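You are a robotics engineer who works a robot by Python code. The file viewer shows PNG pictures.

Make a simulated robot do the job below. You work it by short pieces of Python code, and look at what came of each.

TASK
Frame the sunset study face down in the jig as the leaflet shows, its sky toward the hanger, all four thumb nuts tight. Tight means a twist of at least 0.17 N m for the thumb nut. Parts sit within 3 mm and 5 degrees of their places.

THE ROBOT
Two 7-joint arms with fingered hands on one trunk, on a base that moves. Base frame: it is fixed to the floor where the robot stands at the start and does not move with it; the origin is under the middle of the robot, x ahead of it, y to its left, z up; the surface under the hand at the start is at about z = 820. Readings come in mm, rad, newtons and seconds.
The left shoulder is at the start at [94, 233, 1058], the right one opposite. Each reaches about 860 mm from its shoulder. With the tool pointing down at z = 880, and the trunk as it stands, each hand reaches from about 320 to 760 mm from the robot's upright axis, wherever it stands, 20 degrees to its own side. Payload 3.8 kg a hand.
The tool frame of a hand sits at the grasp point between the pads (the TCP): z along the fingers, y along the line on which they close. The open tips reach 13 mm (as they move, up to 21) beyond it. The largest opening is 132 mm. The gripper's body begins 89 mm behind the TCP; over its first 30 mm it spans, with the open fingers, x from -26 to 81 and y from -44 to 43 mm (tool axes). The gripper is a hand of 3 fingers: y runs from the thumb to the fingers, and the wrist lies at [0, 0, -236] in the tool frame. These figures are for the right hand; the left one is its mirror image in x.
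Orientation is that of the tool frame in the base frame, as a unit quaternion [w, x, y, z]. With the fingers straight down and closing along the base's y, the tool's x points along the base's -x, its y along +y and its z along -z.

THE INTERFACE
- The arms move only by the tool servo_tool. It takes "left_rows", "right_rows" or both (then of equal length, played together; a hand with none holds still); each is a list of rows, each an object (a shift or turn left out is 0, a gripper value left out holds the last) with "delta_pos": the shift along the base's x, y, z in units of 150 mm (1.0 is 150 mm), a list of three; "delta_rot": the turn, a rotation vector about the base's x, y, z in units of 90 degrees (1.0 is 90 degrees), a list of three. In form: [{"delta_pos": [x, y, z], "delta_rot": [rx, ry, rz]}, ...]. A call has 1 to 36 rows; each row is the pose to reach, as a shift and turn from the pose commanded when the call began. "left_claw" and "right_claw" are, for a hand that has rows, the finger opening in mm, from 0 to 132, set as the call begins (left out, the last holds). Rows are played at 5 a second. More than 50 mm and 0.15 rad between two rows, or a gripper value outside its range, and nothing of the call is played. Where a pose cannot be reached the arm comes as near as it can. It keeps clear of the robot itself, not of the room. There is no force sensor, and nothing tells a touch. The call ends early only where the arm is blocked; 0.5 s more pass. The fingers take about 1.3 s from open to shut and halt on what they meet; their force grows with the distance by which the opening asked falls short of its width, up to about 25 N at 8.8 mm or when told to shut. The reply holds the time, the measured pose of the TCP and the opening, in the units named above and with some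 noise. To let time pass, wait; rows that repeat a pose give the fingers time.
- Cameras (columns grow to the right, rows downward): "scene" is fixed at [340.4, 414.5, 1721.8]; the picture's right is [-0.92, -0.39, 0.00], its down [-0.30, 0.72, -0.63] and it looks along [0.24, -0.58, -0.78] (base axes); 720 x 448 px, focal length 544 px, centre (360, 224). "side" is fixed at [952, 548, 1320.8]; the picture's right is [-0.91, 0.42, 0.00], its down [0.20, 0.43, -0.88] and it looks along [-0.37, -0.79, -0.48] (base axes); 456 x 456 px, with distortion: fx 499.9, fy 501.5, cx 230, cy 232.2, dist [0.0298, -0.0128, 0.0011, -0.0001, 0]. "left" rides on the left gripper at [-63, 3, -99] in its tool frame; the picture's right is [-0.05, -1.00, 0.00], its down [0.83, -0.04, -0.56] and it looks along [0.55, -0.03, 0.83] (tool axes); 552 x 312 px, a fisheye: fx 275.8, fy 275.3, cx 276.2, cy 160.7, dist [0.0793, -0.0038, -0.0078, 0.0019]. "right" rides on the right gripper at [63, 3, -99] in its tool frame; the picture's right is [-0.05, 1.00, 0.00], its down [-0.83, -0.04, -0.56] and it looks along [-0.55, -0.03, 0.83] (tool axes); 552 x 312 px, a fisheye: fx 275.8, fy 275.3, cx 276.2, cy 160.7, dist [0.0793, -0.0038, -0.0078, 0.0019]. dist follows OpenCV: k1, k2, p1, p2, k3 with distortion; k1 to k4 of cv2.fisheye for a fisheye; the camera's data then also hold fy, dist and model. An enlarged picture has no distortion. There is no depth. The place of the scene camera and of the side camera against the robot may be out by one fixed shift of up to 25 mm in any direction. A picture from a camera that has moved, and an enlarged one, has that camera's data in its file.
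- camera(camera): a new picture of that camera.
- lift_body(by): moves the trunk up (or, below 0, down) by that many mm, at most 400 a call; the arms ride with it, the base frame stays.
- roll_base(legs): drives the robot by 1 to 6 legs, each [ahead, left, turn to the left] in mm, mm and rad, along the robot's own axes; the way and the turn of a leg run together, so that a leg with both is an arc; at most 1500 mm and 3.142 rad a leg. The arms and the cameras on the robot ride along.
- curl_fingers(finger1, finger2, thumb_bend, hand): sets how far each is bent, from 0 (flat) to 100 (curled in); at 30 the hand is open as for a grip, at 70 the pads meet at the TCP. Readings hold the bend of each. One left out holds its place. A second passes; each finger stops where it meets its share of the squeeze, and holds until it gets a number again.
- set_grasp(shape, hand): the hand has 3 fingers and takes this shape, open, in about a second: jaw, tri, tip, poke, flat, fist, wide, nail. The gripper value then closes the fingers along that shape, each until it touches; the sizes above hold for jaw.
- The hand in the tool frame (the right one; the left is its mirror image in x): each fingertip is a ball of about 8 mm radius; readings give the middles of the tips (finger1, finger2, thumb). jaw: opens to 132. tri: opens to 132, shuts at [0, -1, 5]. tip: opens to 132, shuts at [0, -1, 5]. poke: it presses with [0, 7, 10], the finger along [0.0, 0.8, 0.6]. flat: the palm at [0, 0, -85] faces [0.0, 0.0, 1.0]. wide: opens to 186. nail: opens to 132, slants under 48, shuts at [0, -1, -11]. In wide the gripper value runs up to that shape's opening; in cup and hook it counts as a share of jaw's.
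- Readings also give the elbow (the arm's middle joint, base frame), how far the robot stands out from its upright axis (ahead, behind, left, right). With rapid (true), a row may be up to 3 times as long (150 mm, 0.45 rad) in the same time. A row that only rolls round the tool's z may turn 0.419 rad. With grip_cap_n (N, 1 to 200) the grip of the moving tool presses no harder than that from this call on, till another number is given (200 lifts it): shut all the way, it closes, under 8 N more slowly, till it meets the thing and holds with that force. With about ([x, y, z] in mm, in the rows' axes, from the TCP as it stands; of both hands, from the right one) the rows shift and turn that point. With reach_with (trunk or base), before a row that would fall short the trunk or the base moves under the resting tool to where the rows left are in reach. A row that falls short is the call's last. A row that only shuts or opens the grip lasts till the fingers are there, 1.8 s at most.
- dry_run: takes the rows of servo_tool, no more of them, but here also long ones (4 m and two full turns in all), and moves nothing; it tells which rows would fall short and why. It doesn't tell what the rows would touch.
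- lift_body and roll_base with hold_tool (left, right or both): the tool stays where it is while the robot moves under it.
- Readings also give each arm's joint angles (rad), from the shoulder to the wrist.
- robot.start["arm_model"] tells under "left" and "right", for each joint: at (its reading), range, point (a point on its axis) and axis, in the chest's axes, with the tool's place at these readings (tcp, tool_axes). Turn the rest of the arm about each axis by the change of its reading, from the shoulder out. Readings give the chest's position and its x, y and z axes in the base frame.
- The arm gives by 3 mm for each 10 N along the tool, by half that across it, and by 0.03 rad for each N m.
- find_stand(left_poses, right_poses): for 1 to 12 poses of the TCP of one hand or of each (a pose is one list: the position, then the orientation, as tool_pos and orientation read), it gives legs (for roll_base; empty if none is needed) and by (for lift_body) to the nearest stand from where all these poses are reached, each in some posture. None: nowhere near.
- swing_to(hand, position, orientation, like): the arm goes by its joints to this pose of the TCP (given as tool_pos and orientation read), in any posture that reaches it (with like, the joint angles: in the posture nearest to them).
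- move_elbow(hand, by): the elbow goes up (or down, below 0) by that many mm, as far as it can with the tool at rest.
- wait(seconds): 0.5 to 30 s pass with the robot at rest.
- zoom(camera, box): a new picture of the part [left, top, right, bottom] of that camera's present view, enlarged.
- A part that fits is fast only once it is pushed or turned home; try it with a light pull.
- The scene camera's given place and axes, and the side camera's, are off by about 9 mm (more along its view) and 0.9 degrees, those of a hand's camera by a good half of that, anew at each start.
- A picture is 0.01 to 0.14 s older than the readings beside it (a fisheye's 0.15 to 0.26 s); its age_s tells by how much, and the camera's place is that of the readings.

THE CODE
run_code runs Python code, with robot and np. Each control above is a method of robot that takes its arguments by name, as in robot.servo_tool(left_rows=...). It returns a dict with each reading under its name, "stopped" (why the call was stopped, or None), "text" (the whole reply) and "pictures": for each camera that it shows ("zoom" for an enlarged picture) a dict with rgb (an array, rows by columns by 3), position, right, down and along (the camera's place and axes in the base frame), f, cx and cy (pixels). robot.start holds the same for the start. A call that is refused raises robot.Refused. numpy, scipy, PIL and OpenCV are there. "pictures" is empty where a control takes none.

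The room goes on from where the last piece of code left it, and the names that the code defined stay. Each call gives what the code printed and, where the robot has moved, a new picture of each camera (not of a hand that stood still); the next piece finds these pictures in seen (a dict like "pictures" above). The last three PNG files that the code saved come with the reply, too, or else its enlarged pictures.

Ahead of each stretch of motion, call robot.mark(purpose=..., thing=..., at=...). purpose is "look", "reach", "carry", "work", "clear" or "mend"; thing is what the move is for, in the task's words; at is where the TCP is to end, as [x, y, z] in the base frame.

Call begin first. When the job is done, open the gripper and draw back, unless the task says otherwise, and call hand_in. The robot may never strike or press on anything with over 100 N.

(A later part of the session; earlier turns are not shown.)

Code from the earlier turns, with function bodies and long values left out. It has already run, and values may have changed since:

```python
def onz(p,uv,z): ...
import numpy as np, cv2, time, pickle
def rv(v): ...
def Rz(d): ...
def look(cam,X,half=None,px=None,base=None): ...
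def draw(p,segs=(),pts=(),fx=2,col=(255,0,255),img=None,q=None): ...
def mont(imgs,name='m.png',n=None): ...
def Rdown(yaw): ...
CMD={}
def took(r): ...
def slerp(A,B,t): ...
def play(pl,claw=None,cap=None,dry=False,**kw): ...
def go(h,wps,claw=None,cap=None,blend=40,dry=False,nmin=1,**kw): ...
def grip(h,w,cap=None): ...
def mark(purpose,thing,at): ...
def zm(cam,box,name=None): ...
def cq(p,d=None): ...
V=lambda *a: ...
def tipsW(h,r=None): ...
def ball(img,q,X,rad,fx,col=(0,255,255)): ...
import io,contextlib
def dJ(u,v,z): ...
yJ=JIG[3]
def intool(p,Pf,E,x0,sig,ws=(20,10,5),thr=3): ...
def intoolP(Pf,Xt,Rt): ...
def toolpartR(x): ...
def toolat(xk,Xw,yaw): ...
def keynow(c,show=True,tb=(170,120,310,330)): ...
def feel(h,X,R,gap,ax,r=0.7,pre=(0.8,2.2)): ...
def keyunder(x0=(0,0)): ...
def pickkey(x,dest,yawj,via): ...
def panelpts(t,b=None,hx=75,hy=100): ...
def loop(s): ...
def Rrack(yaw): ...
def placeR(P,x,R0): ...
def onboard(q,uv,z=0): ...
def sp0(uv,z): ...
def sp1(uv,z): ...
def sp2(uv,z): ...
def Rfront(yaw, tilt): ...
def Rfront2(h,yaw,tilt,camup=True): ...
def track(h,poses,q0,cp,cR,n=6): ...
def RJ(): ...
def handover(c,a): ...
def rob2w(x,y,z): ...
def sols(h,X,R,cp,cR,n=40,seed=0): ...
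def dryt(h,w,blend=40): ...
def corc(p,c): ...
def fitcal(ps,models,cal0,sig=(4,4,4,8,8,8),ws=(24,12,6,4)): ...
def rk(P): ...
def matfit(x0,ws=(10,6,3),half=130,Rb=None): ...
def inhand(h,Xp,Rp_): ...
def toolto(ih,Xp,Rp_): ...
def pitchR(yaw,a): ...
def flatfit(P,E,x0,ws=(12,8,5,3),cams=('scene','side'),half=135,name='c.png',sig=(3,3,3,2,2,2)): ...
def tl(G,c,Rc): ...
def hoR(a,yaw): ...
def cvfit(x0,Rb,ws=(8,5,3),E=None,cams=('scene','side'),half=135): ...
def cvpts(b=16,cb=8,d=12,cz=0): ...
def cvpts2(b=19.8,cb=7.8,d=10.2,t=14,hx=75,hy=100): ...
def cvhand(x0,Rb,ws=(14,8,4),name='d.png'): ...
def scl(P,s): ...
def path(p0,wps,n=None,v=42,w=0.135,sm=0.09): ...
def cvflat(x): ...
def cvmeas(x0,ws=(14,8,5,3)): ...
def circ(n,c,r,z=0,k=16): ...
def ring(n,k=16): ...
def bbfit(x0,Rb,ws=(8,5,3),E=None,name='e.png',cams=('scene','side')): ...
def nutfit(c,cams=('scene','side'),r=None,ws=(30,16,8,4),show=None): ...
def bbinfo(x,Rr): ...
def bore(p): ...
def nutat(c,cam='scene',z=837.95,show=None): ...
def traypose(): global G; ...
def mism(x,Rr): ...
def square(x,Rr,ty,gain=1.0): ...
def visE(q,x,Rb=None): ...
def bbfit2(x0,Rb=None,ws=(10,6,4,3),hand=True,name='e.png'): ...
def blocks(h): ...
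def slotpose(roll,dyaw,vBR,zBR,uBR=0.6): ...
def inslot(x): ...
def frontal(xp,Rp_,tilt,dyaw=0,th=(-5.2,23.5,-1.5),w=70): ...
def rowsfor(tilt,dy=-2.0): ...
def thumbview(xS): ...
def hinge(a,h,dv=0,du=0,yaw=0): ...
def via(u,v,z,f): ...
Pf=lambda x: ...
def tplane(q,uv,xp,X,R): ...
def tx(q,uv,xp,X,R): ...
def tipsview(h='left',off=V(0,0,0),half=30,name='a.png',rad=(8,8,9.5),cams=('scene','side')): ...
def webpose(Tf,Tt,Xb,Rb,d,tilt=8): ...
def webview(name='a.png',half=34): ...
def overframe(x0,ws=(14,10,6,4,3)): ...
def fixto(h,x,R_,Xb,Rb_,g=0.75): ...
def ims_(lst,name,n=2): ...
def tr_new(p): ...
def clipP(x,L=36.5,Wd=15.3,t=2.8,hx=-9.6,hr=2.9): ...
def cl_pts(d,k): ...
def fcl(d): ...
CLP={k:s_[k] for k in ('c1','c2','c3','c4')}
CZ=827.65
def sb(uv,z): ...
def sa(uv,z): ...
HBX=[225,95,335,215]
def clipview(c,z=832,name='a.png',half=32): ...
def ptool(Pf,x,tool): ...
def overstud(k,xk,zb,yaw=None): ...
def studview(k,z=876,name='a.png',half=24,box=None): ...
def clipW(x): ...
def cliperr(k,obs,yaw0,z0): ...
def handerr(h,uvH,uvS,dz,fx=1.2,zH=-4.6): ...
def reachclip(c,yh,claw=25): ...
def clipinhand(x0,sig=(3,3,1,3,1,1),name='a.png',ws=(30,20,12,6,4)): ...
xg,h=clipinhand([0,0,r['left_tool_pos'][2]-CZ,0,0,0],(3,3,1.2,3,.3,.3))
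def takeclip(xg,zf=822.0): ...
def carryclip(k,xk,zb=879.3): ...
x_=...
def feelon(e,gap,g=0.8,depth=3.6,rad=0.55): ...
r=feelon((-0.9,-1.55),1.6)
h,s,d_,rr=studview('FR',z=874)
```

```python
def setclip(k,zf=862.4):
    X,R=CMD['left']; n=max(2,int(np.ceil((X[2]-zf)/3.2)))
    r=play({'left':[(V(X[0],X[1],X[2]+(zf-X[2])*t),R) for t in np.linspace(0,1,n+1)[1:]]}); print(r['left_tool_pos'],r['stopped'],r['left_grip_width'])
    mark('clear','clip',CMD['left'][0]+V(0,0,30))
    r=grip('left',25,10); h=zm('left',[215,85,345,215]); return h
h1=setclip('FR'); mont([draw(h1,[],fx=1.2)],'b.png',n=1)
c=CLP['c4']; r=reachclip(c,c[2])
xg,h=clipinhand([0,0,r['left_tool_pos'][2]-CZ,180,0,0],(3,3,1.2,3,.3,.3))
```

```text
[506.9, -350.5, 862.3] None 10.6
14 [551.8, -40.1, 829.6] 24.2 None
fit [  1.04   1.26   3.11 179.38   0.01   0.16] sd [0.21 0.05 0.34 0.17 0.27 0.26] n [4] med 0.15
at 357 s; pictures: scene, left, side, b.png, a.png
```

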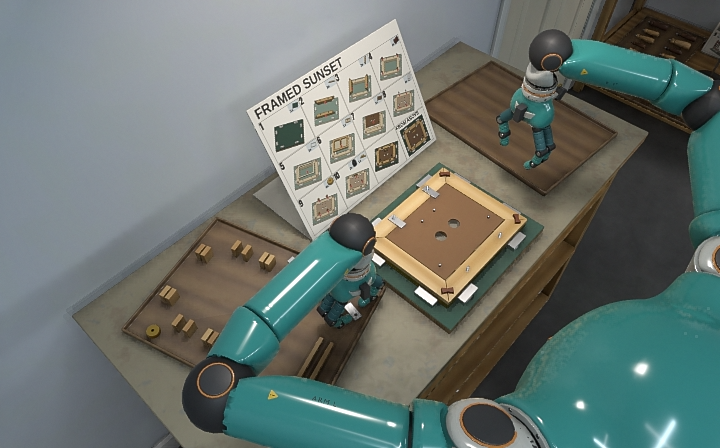

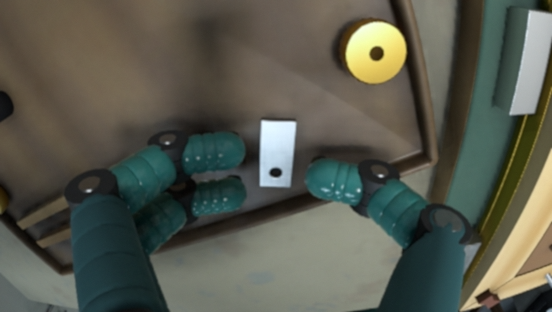

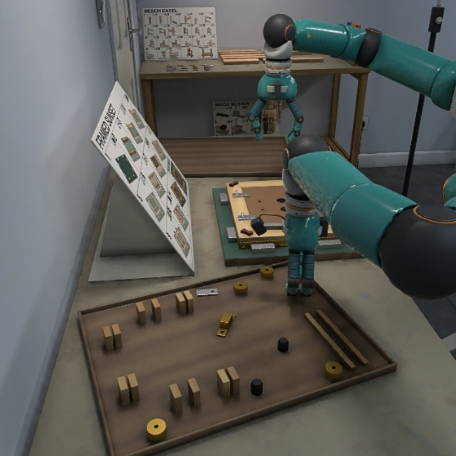

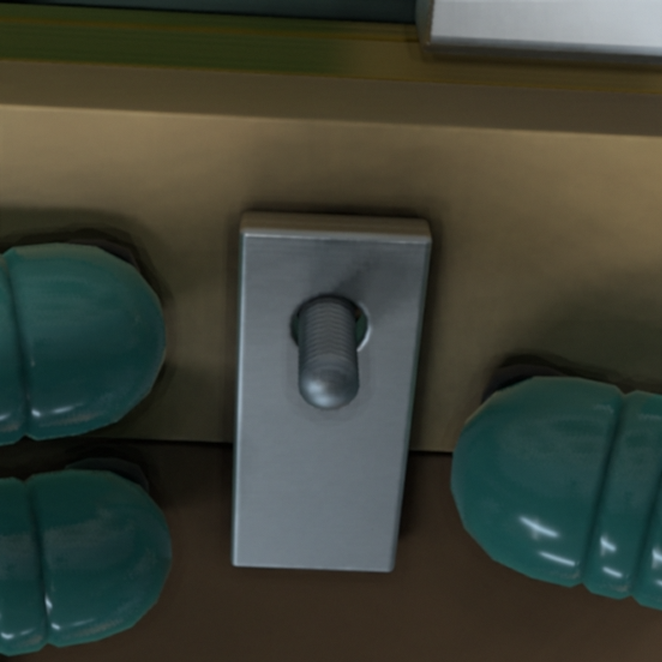

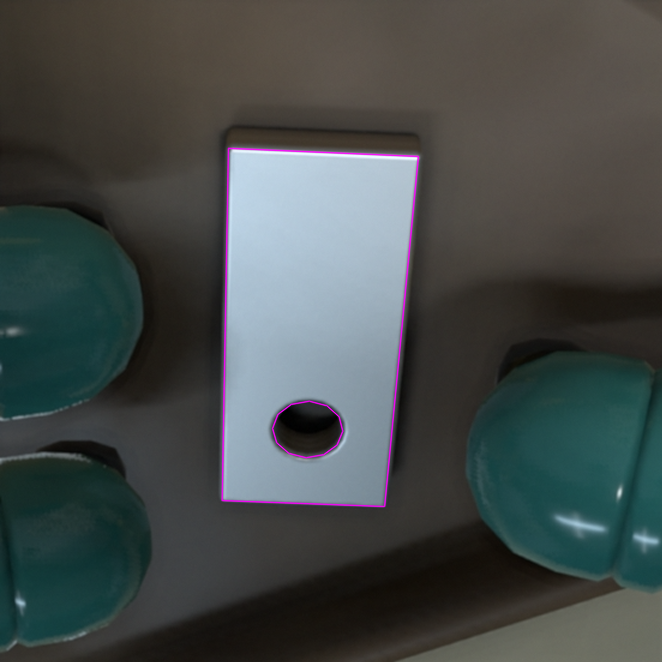

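```python
r=takeclip(xg)
if 6<r['left_grip_width']<13:
    r=carryclip('NR',np.r_[0.4,-0.3,-4.4,180,0,0.])
    h,s,d_,rr=studview('NR',box=[235,105,330,220])
```

```text
[553.0, -38.0, 822.1] 11.5
16 [351.0, -295.3, 877.2] [ 351.54 -295.32  878.5 ] 9.6 None [2.121, 0.353, -1.243, 1.491, -1.517, 1.641, 0.302]
at 364 s; pictures: scene, left, side, a.png
```

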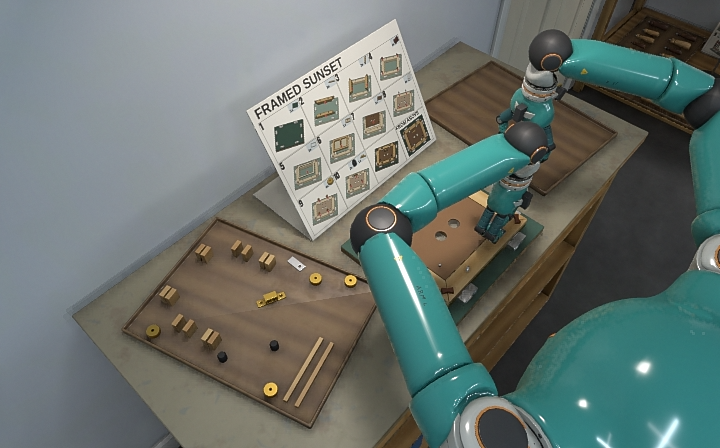

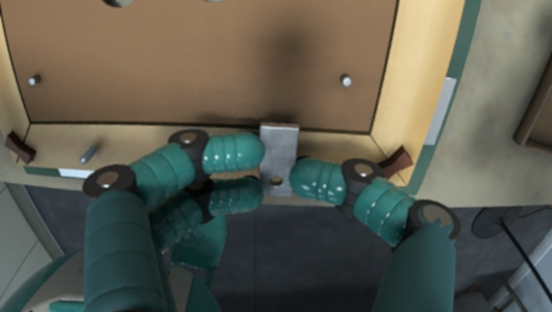

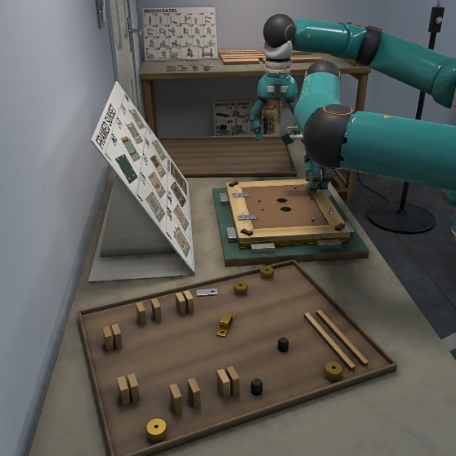

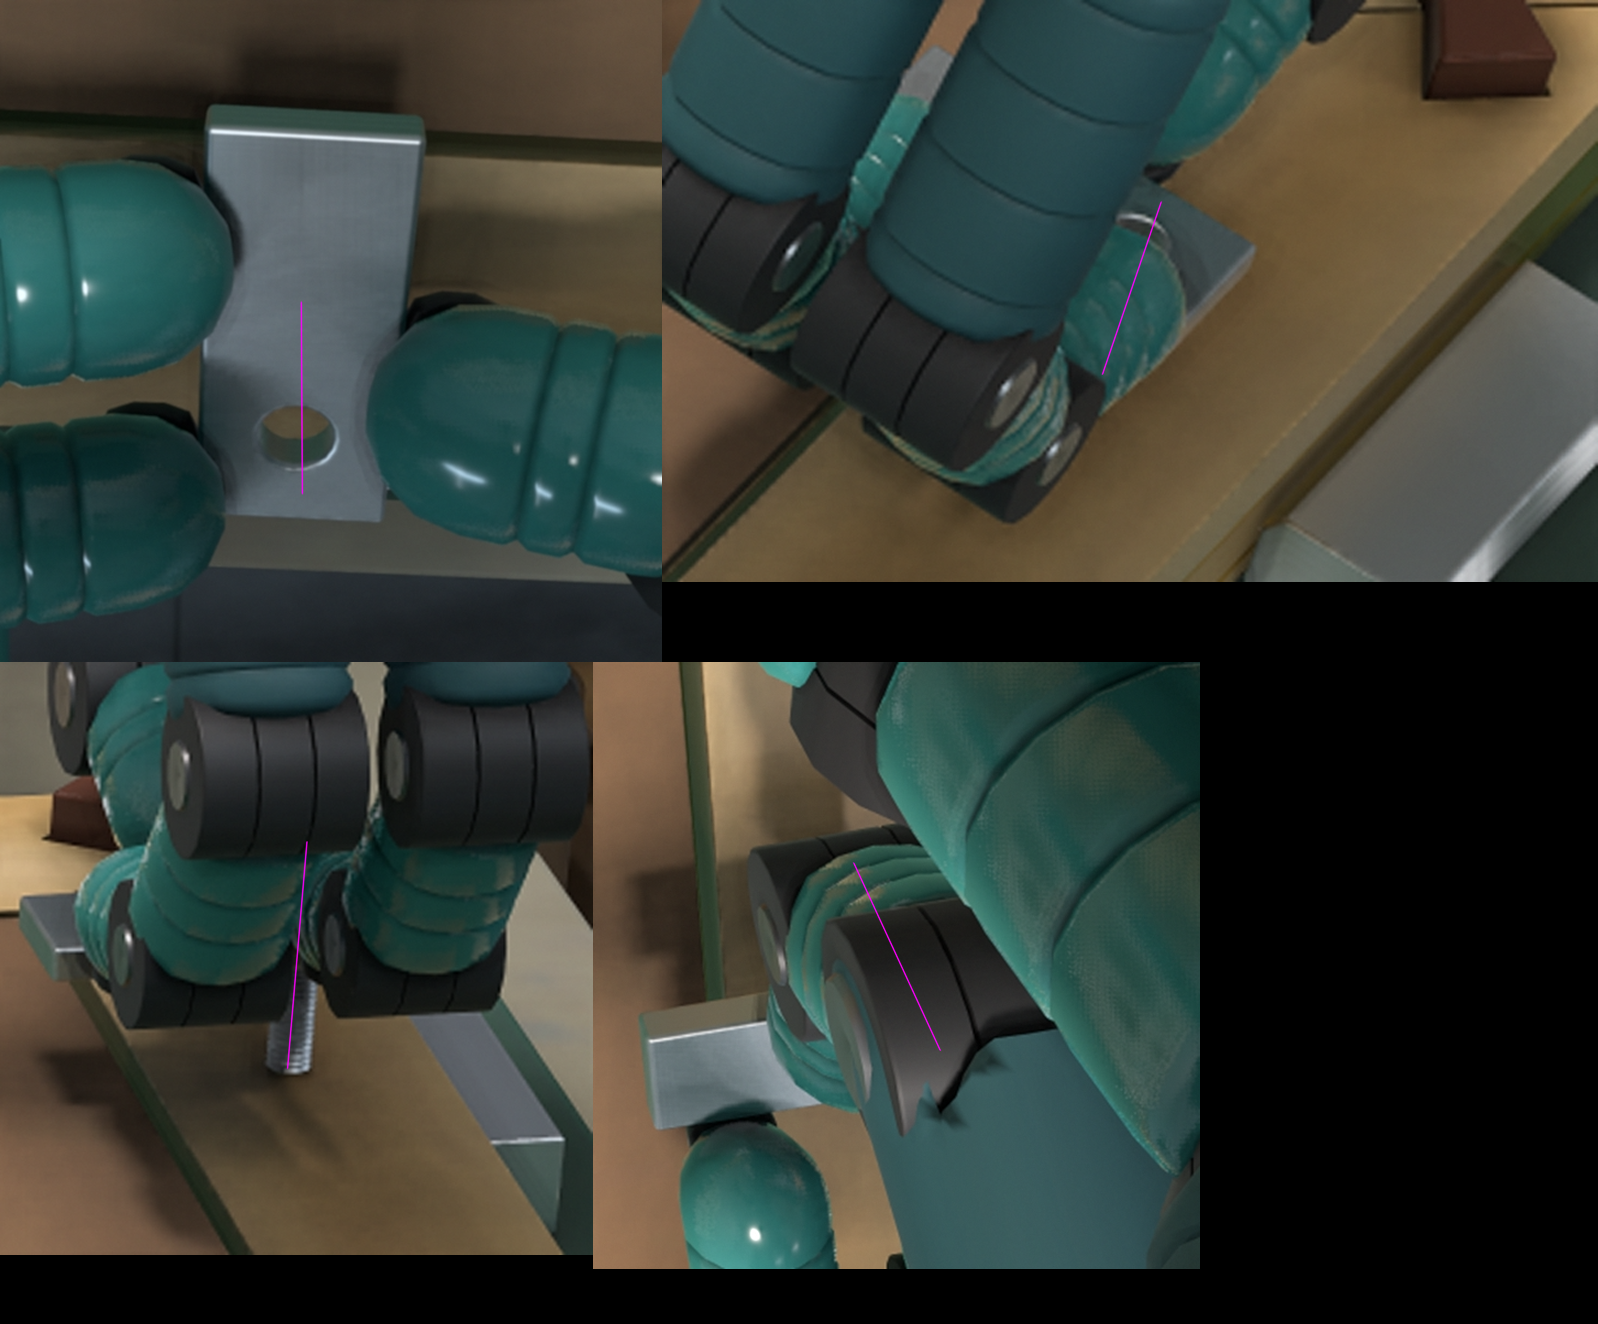

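```python
x_,e=cliperr('NR',[(cq(s),1.3,(-662,0),{'A':(1253,246),'B':(936,47)}),(cq(d_),1.3,(0,-662),{'B':(20,898),'C':(55,951),'Cb':(54,979)}),(cq(rr),1.1,(-593,-662),{'B':(650,1042),'Bb':(641,1015),'C':(657,1129)})],0,882)
x_,e=cliperr('NR',[(cq(s),1.3,(-662,0),{'A':(1253,246),'B':(936,47)}),(cq(d_),1.3,(0,-662),{'B':(20,898),'C':(55,951),'Cb':(54,979)})],0,882)
```

```text
fit [-81.57 -51.07 885.66   0.33  -1.75   1.05] sd [0.11 0.22 0.23 0.6  0.74 0.64] res [-15.   0. -20.   1.  16. -19.  15. -12.  14. -10.  -2.  -1.  -1.  -1.  -1.  -2.]
hole-stud [1.3  4.23] top z 885.84
fit [-81.38 -55.92 881.55   0.12   1.01   0.34] sd [0.08 0.29 0.29 0.55 0.65 0.7 ] res [ 1.  0. -1. -1.  2. -1.  0. -0. -1.  2.]
hole-stud [ 1.49 -0.59] top z 881.61
at 364 s; pictures: none, as the robot has not moved
```

```python
r=feelon((1.49,-0.59),0.5,depth=3.8)
h,s,d_,rr=studview('NR',z=874,box=[235,105,330,220])
```

```text
[348.5, -293.8, 872.7] [ 350.58 -294.48  874.2 ] None 9.5
at 365 s; pictures: scene, left, side, a.png
```

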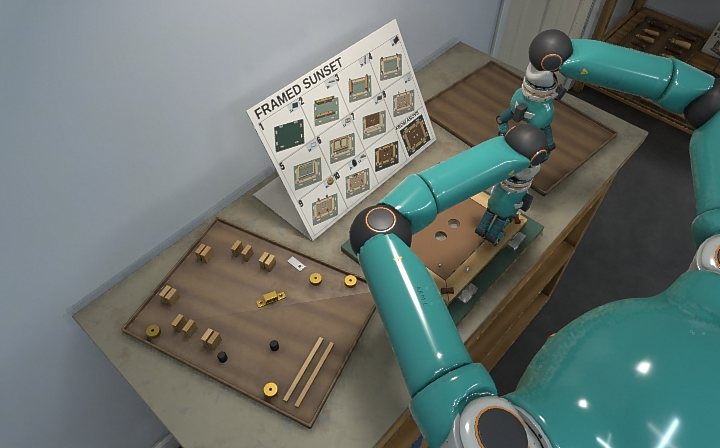

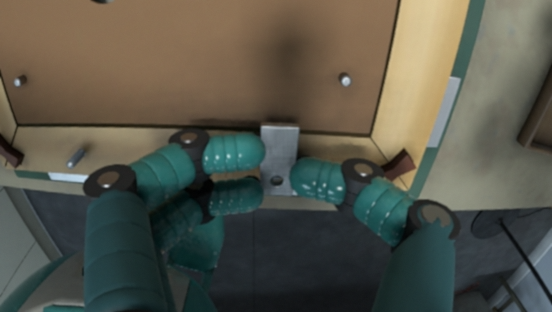

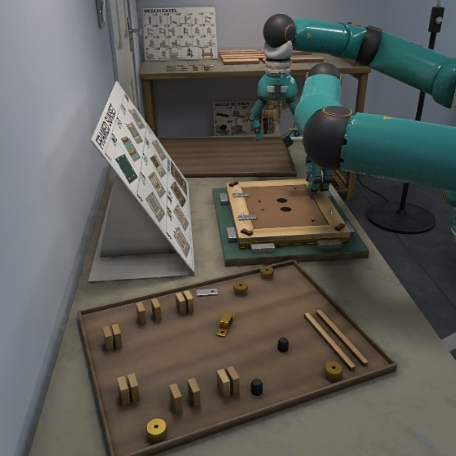

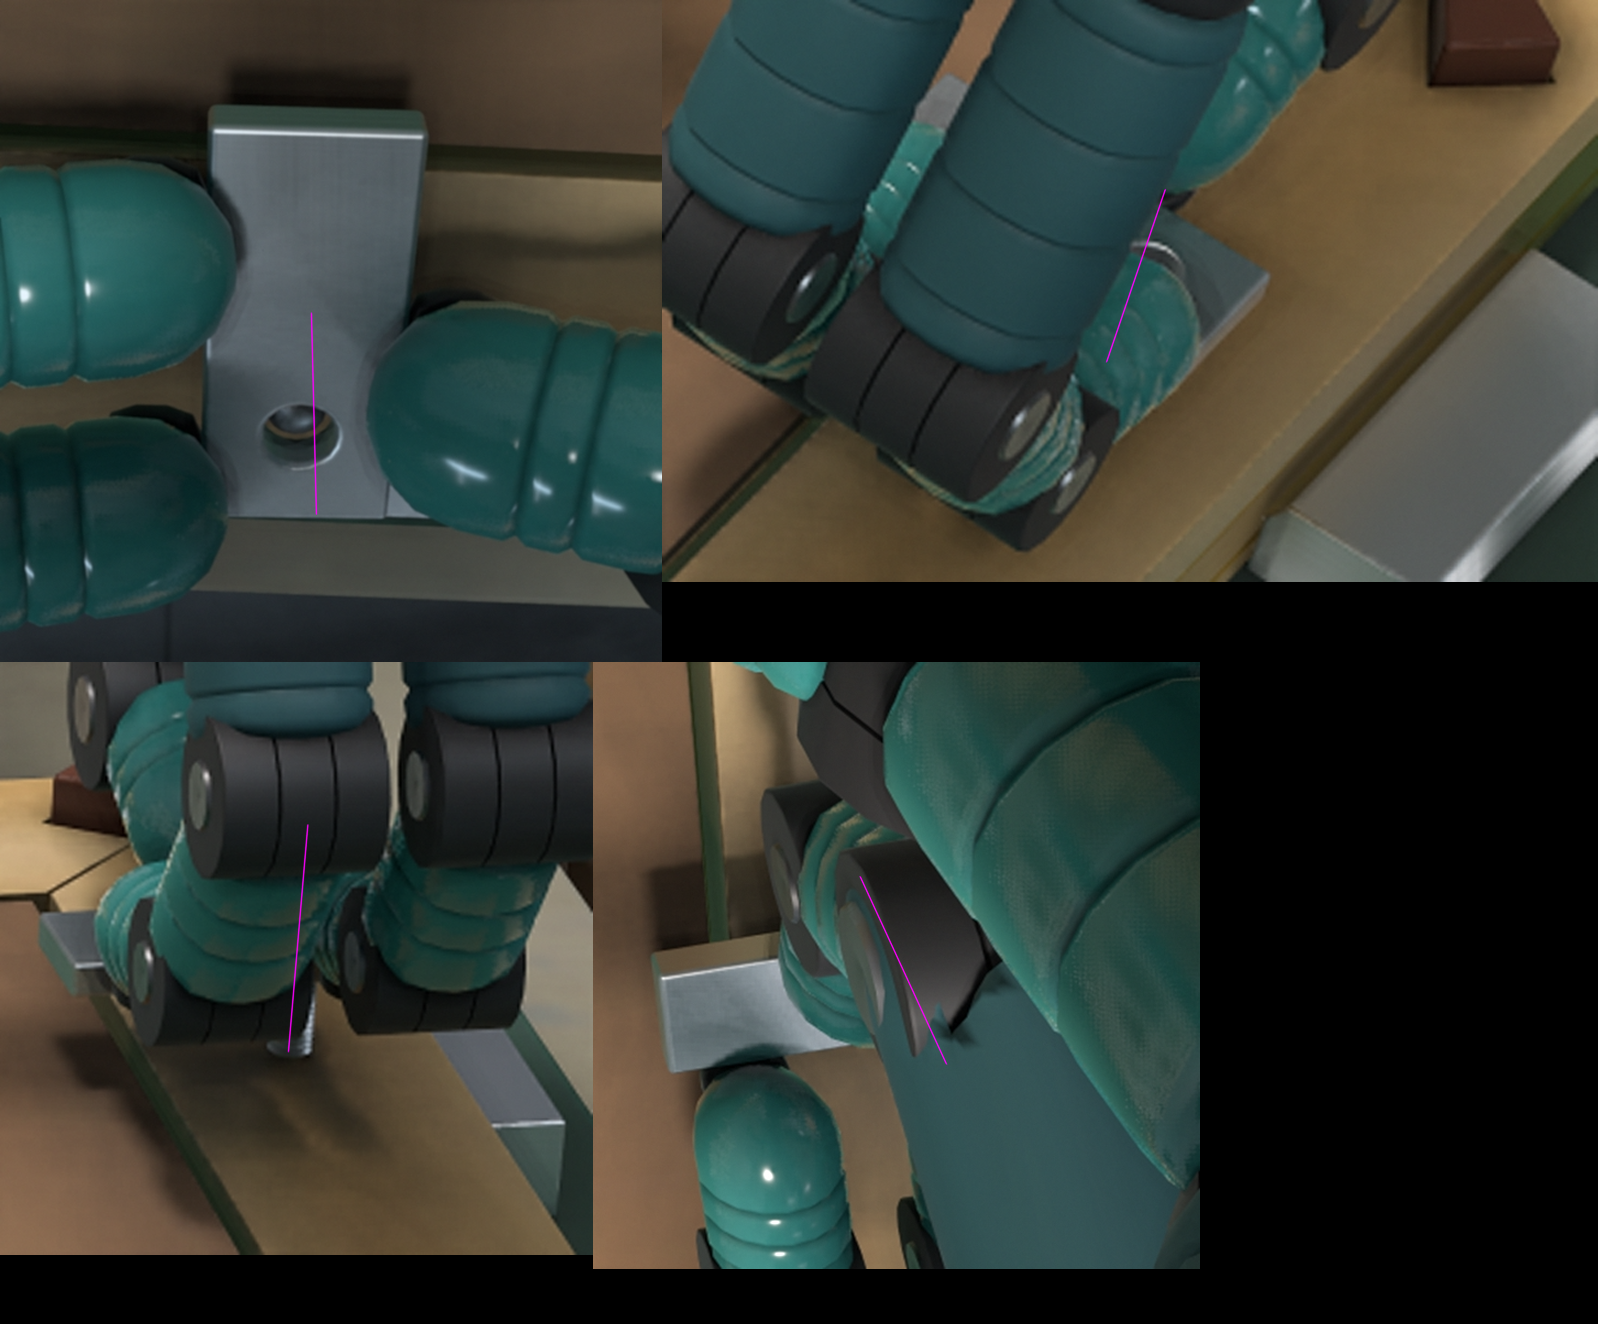

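```python
X,R=CMD['left']; 
r=play({'left':[(X+dJ(0.4,0,-1.5),R),(X+dJ(0.5,0,-4),R)]})
h=zm('left',[235,105,330,220]); mont([draw(h,[],fx=1.0)],'b.png',n=1); print(r['left_tool_pos'],CMD['left'][0])
```

```text
[351.7, -295.8, 870.9] [ 351.05 -294.65  870.2 ]
at 366 s; pictures: scene, left, side, b.png
```

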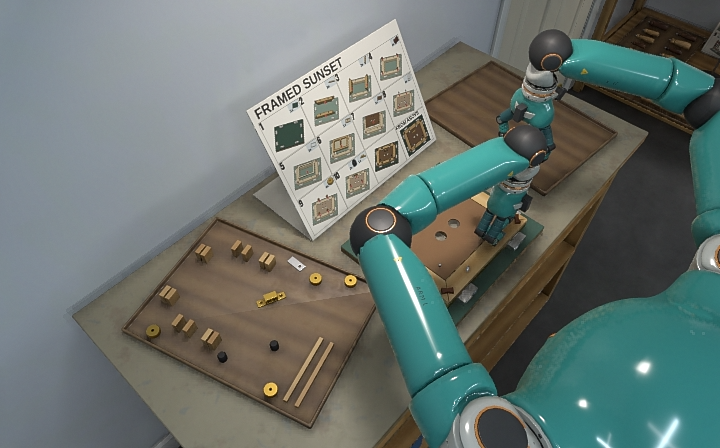

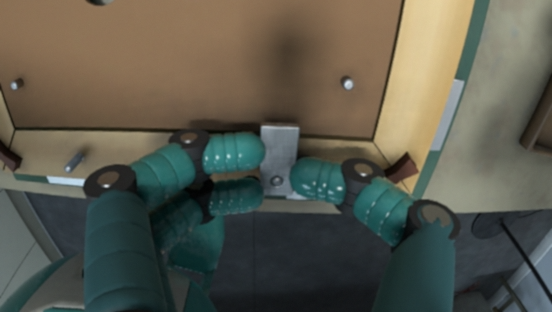

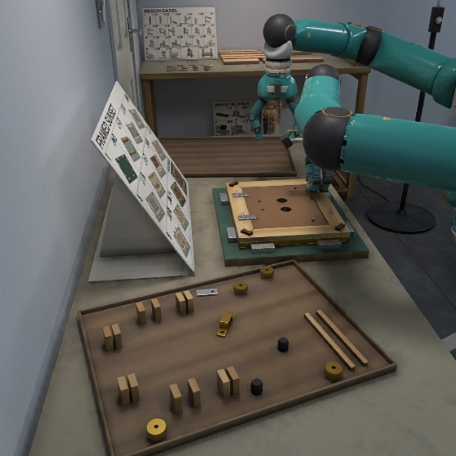

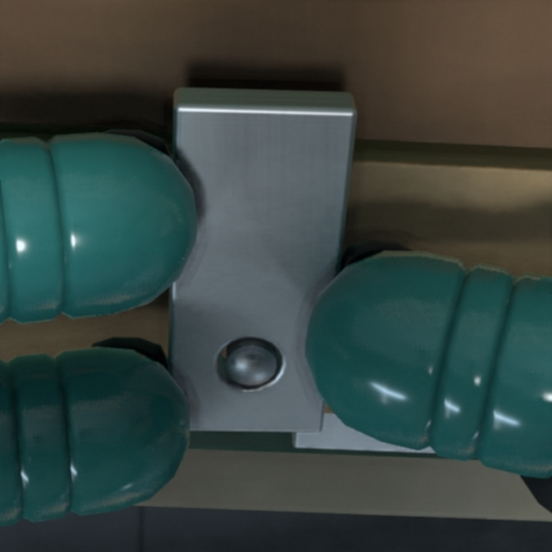

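```python
X,R=CMD['left']
r=play({'left':[(V(X[0],X[1],z_),R) for z_ in (867,864.2,862.4)]})
mark('clear','clip',CMD['left'][0]+V(0,0,35)); X,R=CMD['left']
r=play({'left':[(X,R)]*3+[(X+V(0,0,z_),R) for z_ in (4,14,28)]},{'left':25},cap=10); print(r['left_grip_width'])
h1=zm('left',[225,70,345,190]); mont([draw(h1,[],fx=1.0)],'b.png',n=1)
c=CLP['c3']; Hc=V(c[0],c[1],CZ)+Rz(c[2])@V(-9.58,0,0)
Rp=Rz(c[2])@rv([np.radians(12),0,0])@Rdown(0); Tb=V(-0.8,-54.3+0.9,4.3)
Xp=Hc+V(0,0,8.7)-Rp@Tb
X,R=CMD['left']
w=[(X+V(25,20,25),R),(Xp+V(-40,-30,70),Rp),(Xp+V(0,0,25),Rp),(Xp+V(0,0,5),Rp)]
rows=path(CMD['left'],w); rows=path(CMD['left'],w,n=len(rows)+1)
with contextlib.redirect_stdout(io.StringIO()): rr=play({'left':rows},dry=True)
print(len(rows),rr['text'][:30])
mark('reach','clip',Xp)
r=play({'left':rows},{'left':90}); print(r['left_tool_pos'],Xp,r['left_fingertips'],tipsW('left'),Hc)
s=look('scene',Hc,half=30); d_=look('side',Hc,half=30); h=look('left',Hc,half=30)
ims=[]
for p in (s,d_,h):
    im=draw(p,[(Hc,Hc+V(0,0,20))],fx=1.2); ball(im,cq(p),tipsW('left')[2],9.2,1.2); ims.append(im)
mont(ims,'a.png',n=2)
```

```text
22.9
15 every row is in reach
left fin
[705.5, -43.1, 856.2] [708.24 -42.   851.66] [[-12.0, 53.3, 5.3], [12.0, 53.2, 5.0], [-0.5, -53.9, 4.2]] [[733.99   3.47 861.9 ]
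 [711.21  11.03 862.26]
 [689.26 -92.39 841.03]] [692.83 -90.98 827.65]
at 373 s; pictures: scene, left, side, b.png, a.png
```

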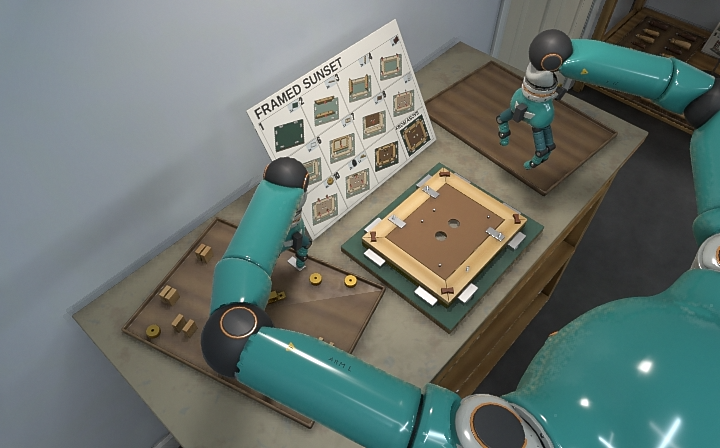

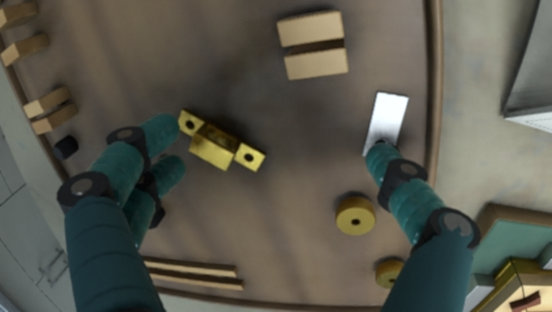

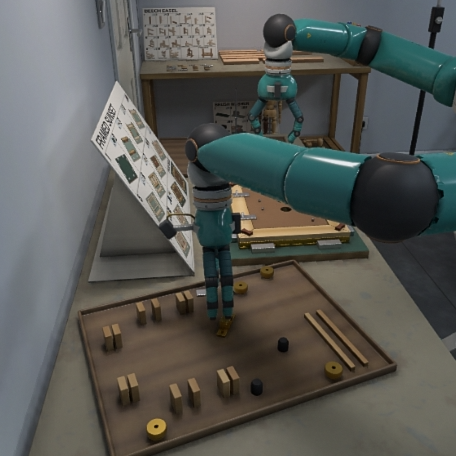

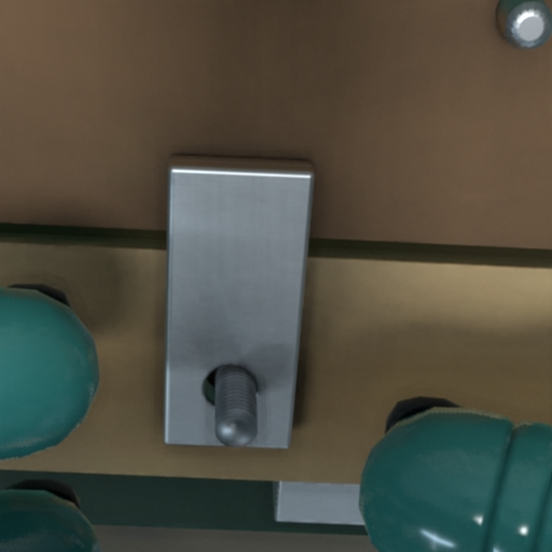

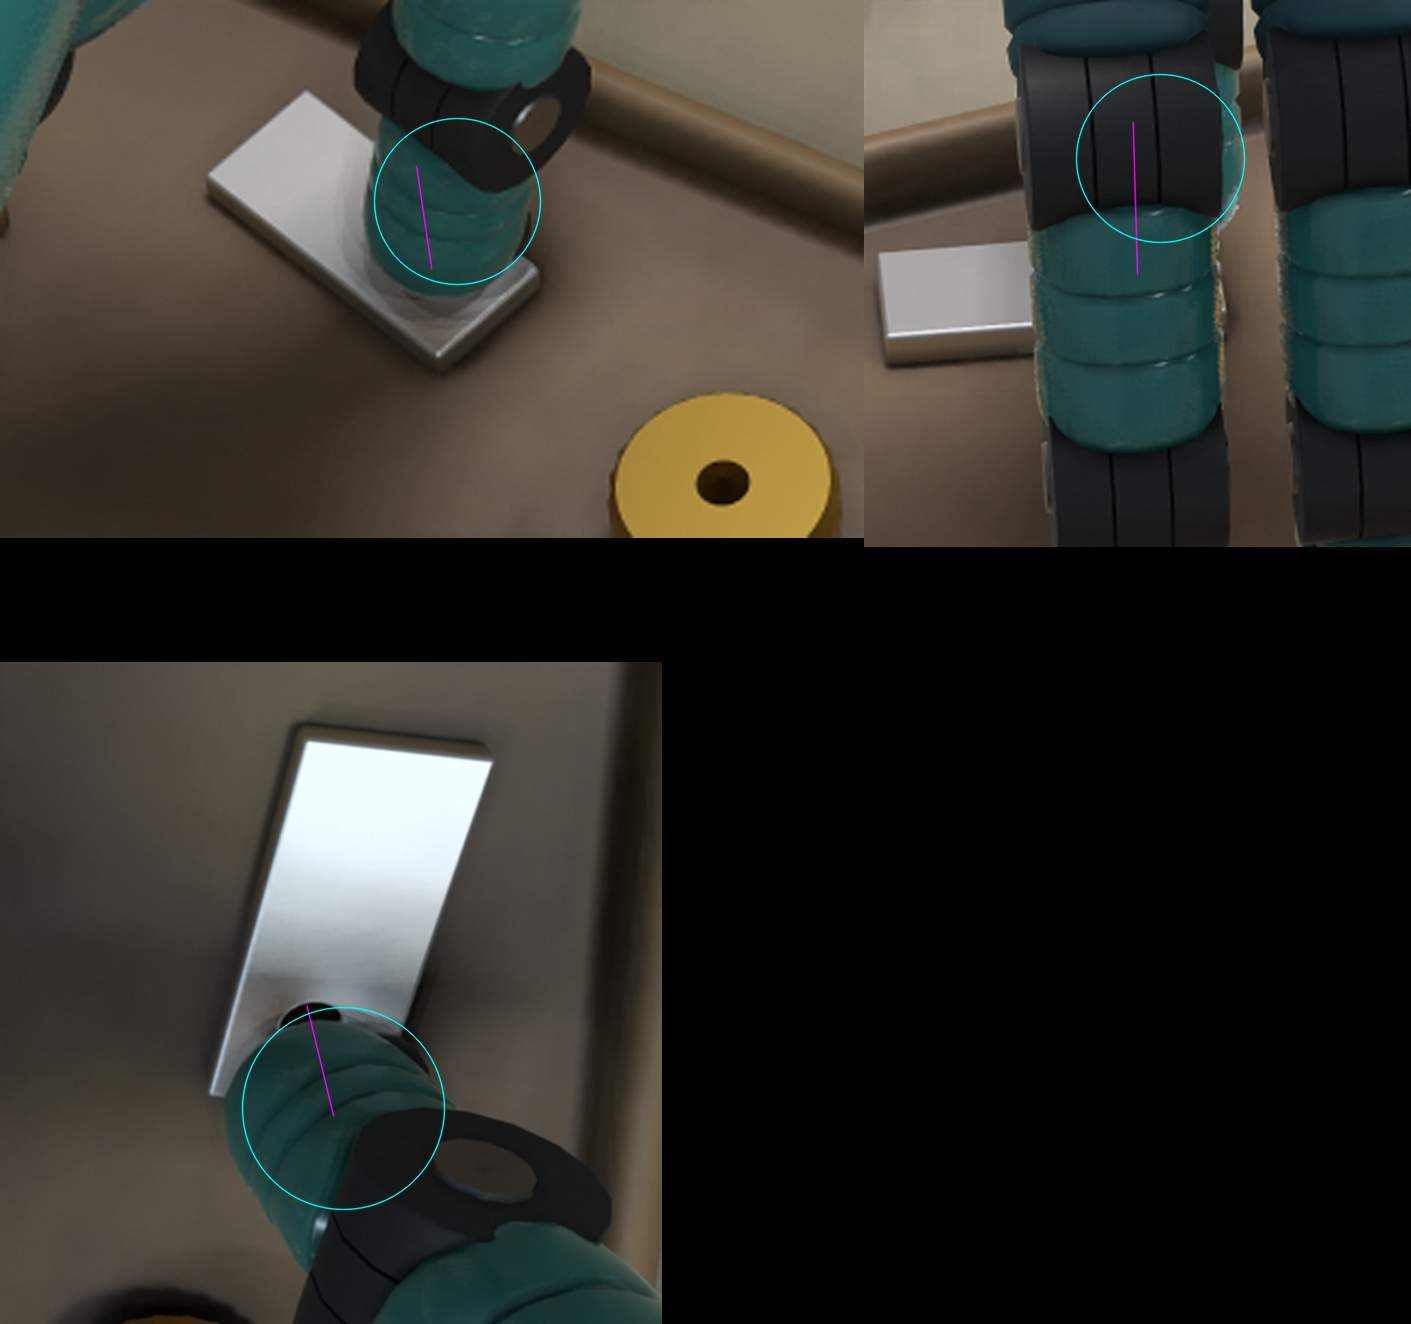

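```python
s=look('scene',Hc+V(0,0,5),half=45)
d_=look('side',Hc+V(0,0,5),half=45)
print(s['rgb'].shape,d_['rgb'].shape)
mont([s['rgb'],d_['rgb']],'a.png',2)
print(Rp, Xp, Hc)
import dis
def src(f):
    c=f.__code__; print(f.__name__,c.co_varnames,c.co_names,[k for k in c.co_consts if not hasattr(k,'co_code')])
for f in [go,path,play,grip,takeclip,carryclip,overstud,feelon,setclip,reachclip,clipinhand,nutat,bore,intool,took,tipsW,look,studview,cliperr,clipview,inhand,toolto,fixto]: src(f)
```

```text
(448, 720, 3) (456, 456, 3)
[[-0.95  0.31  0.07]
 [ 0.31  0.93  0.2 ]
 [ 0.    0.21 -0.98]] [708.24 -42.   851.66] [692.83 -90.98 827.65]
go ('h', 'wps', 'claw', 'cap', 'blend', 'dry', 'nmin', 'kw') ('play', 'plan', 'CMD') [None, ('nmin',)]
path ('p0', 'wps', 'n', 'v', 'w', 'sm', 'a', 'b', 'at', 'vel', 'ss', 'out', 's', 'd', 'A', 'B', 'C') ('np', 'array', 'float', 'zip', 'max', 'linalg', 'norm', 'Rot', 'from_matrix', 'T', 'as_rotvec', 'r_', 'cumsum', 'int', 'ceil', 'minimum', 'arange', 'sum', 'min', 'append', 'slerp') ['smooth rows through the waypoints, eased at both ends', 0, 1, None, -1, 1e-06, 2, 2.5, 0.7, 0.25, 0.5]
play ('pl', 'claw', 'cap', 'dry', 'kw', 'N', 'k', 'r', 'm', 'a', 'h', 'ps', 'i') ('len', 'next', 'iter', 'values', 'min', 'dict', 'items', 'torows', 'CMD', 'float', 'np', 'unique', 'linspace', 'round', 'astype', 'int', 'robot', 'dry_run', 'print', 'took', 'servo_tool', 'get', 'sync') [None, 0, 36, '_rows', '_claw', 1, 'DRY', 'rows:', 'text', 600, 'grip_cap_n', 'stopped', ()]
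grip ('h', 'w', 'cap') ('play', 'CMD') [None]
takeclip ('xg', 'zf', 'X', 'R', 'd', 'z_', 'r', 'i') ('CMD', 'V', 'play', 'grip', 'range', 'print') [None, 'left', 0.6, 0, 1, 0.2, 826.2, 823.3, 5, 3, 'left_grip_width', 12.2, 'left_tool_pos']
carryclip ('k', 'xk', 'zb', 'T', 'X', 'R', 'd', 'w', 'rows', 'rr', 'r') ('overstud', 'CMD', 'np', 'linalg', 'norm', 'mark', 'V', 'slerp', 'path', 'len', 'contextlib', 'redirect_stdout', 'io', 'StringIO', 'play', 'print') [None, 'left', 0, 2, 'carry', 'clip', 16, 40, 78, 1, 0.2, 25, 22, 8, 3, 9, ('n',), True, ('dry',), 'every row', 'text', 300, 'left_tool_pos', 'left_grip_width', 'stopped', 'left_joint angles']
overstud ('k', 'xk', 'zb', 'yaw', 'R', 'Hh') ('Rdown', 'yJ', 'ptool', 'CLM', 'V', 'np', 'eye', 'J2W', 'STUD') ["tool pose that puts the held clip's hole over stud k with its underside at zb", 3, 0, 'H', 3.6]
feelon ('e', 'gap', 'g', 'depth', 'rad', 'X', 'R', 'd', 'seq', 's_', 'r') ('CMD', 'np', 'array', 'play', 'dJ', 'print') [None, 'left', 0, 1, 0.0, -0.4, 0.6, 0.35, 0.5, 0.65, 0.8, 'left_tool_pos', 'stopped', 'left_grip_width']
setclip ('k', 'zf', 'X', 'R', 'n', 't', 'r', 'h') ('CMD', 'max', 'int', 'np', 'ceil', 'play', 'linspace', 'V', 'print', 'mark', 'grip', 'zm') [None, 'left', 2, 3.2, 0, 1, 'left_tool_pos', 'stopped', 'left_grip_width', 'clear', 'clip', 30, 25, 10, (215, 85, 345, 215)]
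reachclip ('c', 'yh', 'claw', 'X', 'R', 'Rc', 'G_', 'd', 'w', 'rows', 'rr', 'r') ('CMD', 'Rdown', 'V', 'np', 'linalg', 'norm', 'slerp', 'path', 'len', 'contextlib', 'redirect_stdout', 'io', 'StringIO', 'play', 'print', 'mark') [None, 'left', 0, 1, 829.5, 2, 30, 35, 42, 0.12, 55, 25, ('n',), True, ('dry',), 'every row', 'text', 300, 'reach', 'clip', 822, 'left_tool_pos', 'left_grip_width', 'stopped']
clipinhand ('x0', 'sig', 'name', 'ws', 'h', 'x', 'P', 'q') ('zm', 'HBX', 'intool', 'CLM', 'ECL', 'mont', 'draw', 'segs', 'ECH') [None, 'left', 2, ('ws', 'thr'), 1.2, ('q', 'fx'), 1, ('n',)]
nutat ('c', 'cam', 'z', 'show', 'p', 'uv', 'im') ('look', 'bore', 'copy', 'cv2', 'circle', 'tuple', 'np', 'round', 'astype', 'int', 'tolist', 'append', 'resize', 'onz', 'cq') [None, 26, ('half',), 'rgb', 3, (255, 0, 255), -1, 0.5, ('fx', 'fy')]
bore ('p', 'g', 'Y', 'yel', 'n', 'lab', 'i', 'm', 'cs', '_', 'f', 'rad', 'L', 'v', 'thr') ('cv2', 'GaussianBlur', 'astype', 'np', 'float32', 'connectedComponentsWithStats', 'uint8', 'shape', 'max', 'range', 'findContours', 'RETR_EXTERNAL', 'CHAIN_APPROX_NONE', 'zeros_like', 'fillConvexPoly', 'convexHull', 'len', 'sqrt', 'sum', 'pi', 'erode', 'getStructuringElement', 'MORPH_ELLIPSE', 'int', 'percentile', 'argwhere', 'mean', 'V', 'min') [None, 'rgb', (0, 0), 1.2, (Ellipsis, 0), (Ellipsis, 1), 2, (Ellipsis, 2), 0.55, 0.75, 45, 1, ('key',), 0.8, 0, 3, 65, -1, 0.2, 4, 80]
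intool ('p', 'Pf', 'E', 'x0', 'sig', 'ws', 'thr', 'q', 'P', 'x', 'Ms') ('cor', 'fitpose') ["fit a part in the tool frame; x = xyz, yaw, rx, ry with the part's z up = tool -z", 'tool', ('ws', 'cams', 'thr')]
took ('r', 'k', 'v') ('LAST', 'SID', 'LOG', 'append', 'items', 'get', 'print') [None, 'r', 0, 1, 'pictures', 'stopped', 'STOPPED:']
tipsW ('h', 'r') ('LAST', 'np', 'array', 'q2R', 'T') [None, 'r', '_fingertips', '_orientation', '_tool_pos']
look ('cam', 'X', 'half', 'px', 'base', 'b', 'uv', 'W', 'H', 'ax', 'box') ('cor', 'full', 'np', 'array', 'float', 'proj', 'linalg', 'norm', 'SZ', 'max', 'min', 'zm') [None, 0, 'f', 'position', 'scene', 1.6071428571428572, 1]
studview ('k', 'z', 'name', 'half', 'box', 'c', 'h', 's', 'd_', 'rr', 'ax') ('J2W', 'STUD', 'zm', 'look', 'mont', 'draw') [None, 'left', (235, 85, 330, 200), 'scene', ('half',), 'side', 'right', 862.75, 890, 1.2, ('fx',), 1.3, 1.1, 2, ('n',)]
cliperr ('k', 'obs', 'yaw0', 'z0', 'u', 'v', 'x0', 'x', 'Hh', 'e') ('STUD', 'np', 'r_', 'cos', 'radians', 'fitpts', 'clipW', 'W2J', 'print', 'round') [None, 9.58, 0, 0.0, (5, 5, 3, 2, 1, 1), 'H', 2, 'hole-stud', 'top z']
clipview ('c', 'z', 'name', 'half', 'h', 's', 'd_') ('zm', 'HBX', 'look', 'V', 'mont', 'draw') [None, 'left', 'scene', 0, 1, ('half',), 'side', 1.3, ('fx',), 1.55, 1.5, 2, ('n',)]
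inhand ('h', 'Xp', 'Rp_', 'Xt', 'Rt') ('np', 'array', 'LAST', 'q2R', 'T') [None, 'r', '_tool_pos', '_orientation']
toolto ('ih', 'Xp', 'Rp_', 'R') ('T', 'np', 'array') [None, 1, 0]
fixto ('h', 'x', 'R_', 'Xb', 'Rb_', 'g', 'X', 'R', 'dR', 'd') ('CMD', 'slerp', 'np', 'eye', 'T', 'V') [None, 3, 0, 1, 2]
at 373 s; pictures: a.png
```

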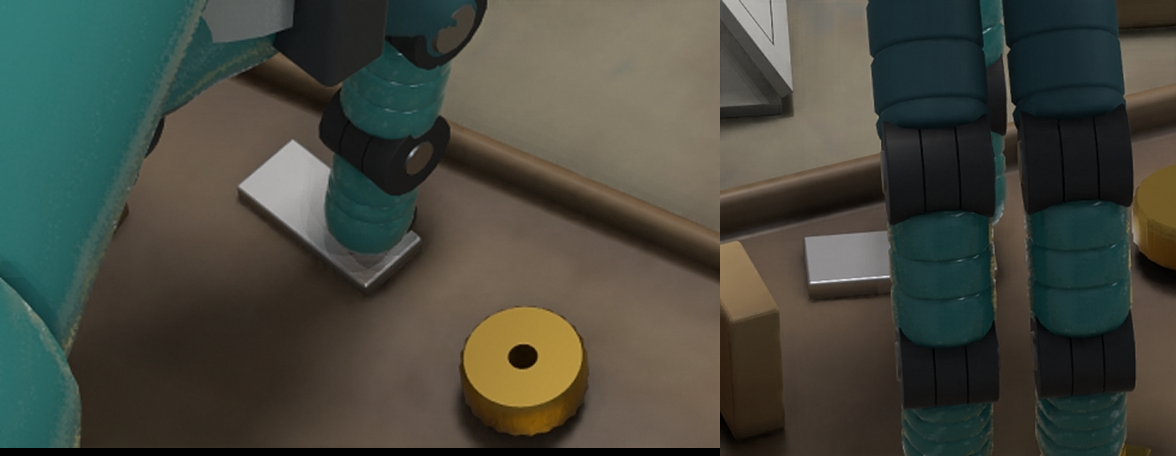

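```python
X,R=CMD['left']
X0=X+V(2.2,0.5,0)
dr=V(np.cos(np.radians(105)),np.sin(np.radians(105)),0)
mark('work','clip',X0+V(0,0,-6.2)+21*dr)
rows=[(X0+V(0,0,-2),R),(X0+V(0,0,-4.6),R),(X0+V(0,0,-6.2),R)]+[(X0+V(0,0,-6.2)+t*dr,R) for t in (1.5,5,10,15,19,21)]
r=play({'left':rows})
print(r['left_tool_pos'],r['stopped'],tipsW('left'))
s=look('scene',Hc+V(0,10,5),half=45)
d_=look('side',Hc+V(0,10,5),half=45)
mont([s['rgb'],d_['rgb']],'a.png',2)
```

```text
[703.9, -21.6, 853.5] None [[732.2   25.15 858.64]
 [709.4   32.62 858.9 ]
 [686.62 -71.65 838.25]]
at 376 s; pictures: scene, left, side, a.png
```

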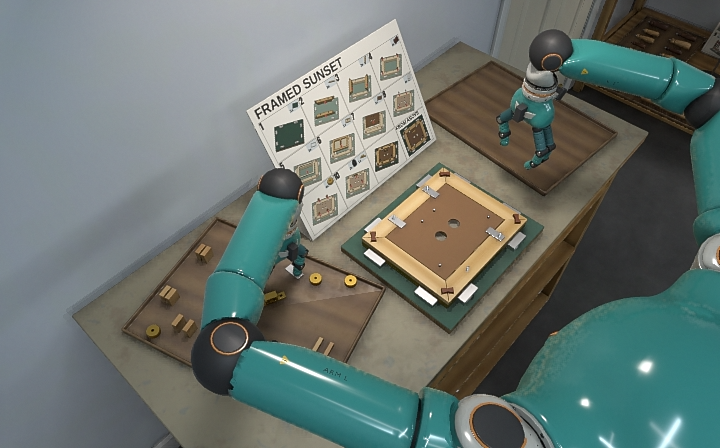

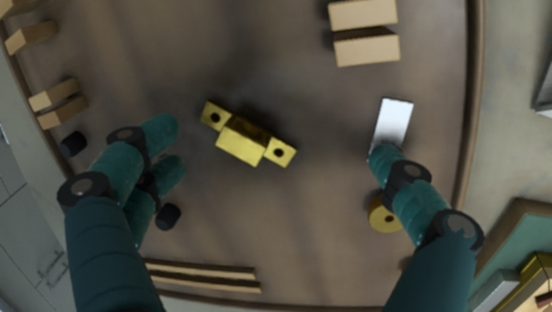

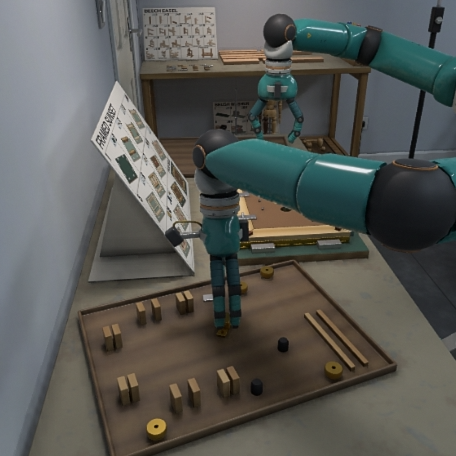

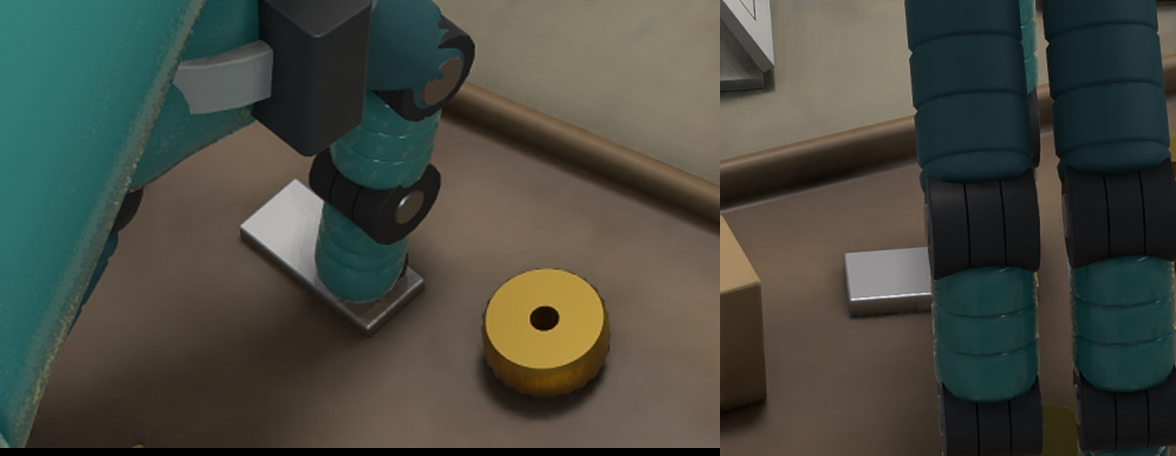

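```python
q=cq(s)
P=np.array([onz(q,uv,CZ) for uv in [(240,231),(296,180),(424,281),(369,329)]])
print(P)
c=P.mean(0); t=(P[0]+P[1]-P[2]-P[3])/2
print(c,np.linalg.norm(t),np.degrees(np.arctan2(t[1],t[0])),np.linalg.norm(P[0]-P[1]),np.linalg.norm(P[2]-P[3]))
print(CLP if 'CLP' in globals() else None)
print(HBX)
print(Rdown(0), yJ)
```

```text
[[716.02 -72.74 827.65]
 [711.44 -88.08 827.65]
 [676.86 -76.61 827.65]
 [681.76 -62.26 827.65]]
[696.52 -74.92 827.65] 36.126015455210734 -17.676725275918262 16.006968097381286 15.16274385239317
{'c1': array([ 703.87,   83.85, -160.08]), 'c2': array([657.85,  29.12, 124.68]), 'c3': array([701.92, -94.  , -18.36]), 'c4': array([553.54, -39.33, -30.27])}
[225, 95, 335, 215]
[[-1.  0.  0.]
 [ 0.  1.  0.]
 [ 0.  0. -1.]] -19.654521583079635
at 376 s; pictures: none, as the robot has not moved
```

```python
CLP['c3']=V(696.5,-74.9,-17.7)
X,R=CMD['left']
mark('reach','clip',V(696.5,-74.9,829.5))
r=play({'left':[(X+V(0,0,4),R),(X+V(0,0,9),R)]})
X,R=CMD['left']
Rg=Rdown(-17.7)
G=V(696.5,-74.9,838)
rows=path((X,R),[(V(700,-55,856),slerp(R,Rg,0.65)),(V(696.5,-74.9,846),Rg),(G,Rg)],n=10)
r=play({'left':rows},{'left':25},cap=10)
print(r['left_tool_pos'],r['left_grip_width'],r['left_fingertips'],r['stopped'])
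```

```text
[695.9, -75.6, 837.4] 25.8 [[-11.8, 20.7, -10.8], [11.7, 19.5, -10.3], [0.3, -21.6, -11.6]] None
at 379 s; pictures: scene, left, side
```

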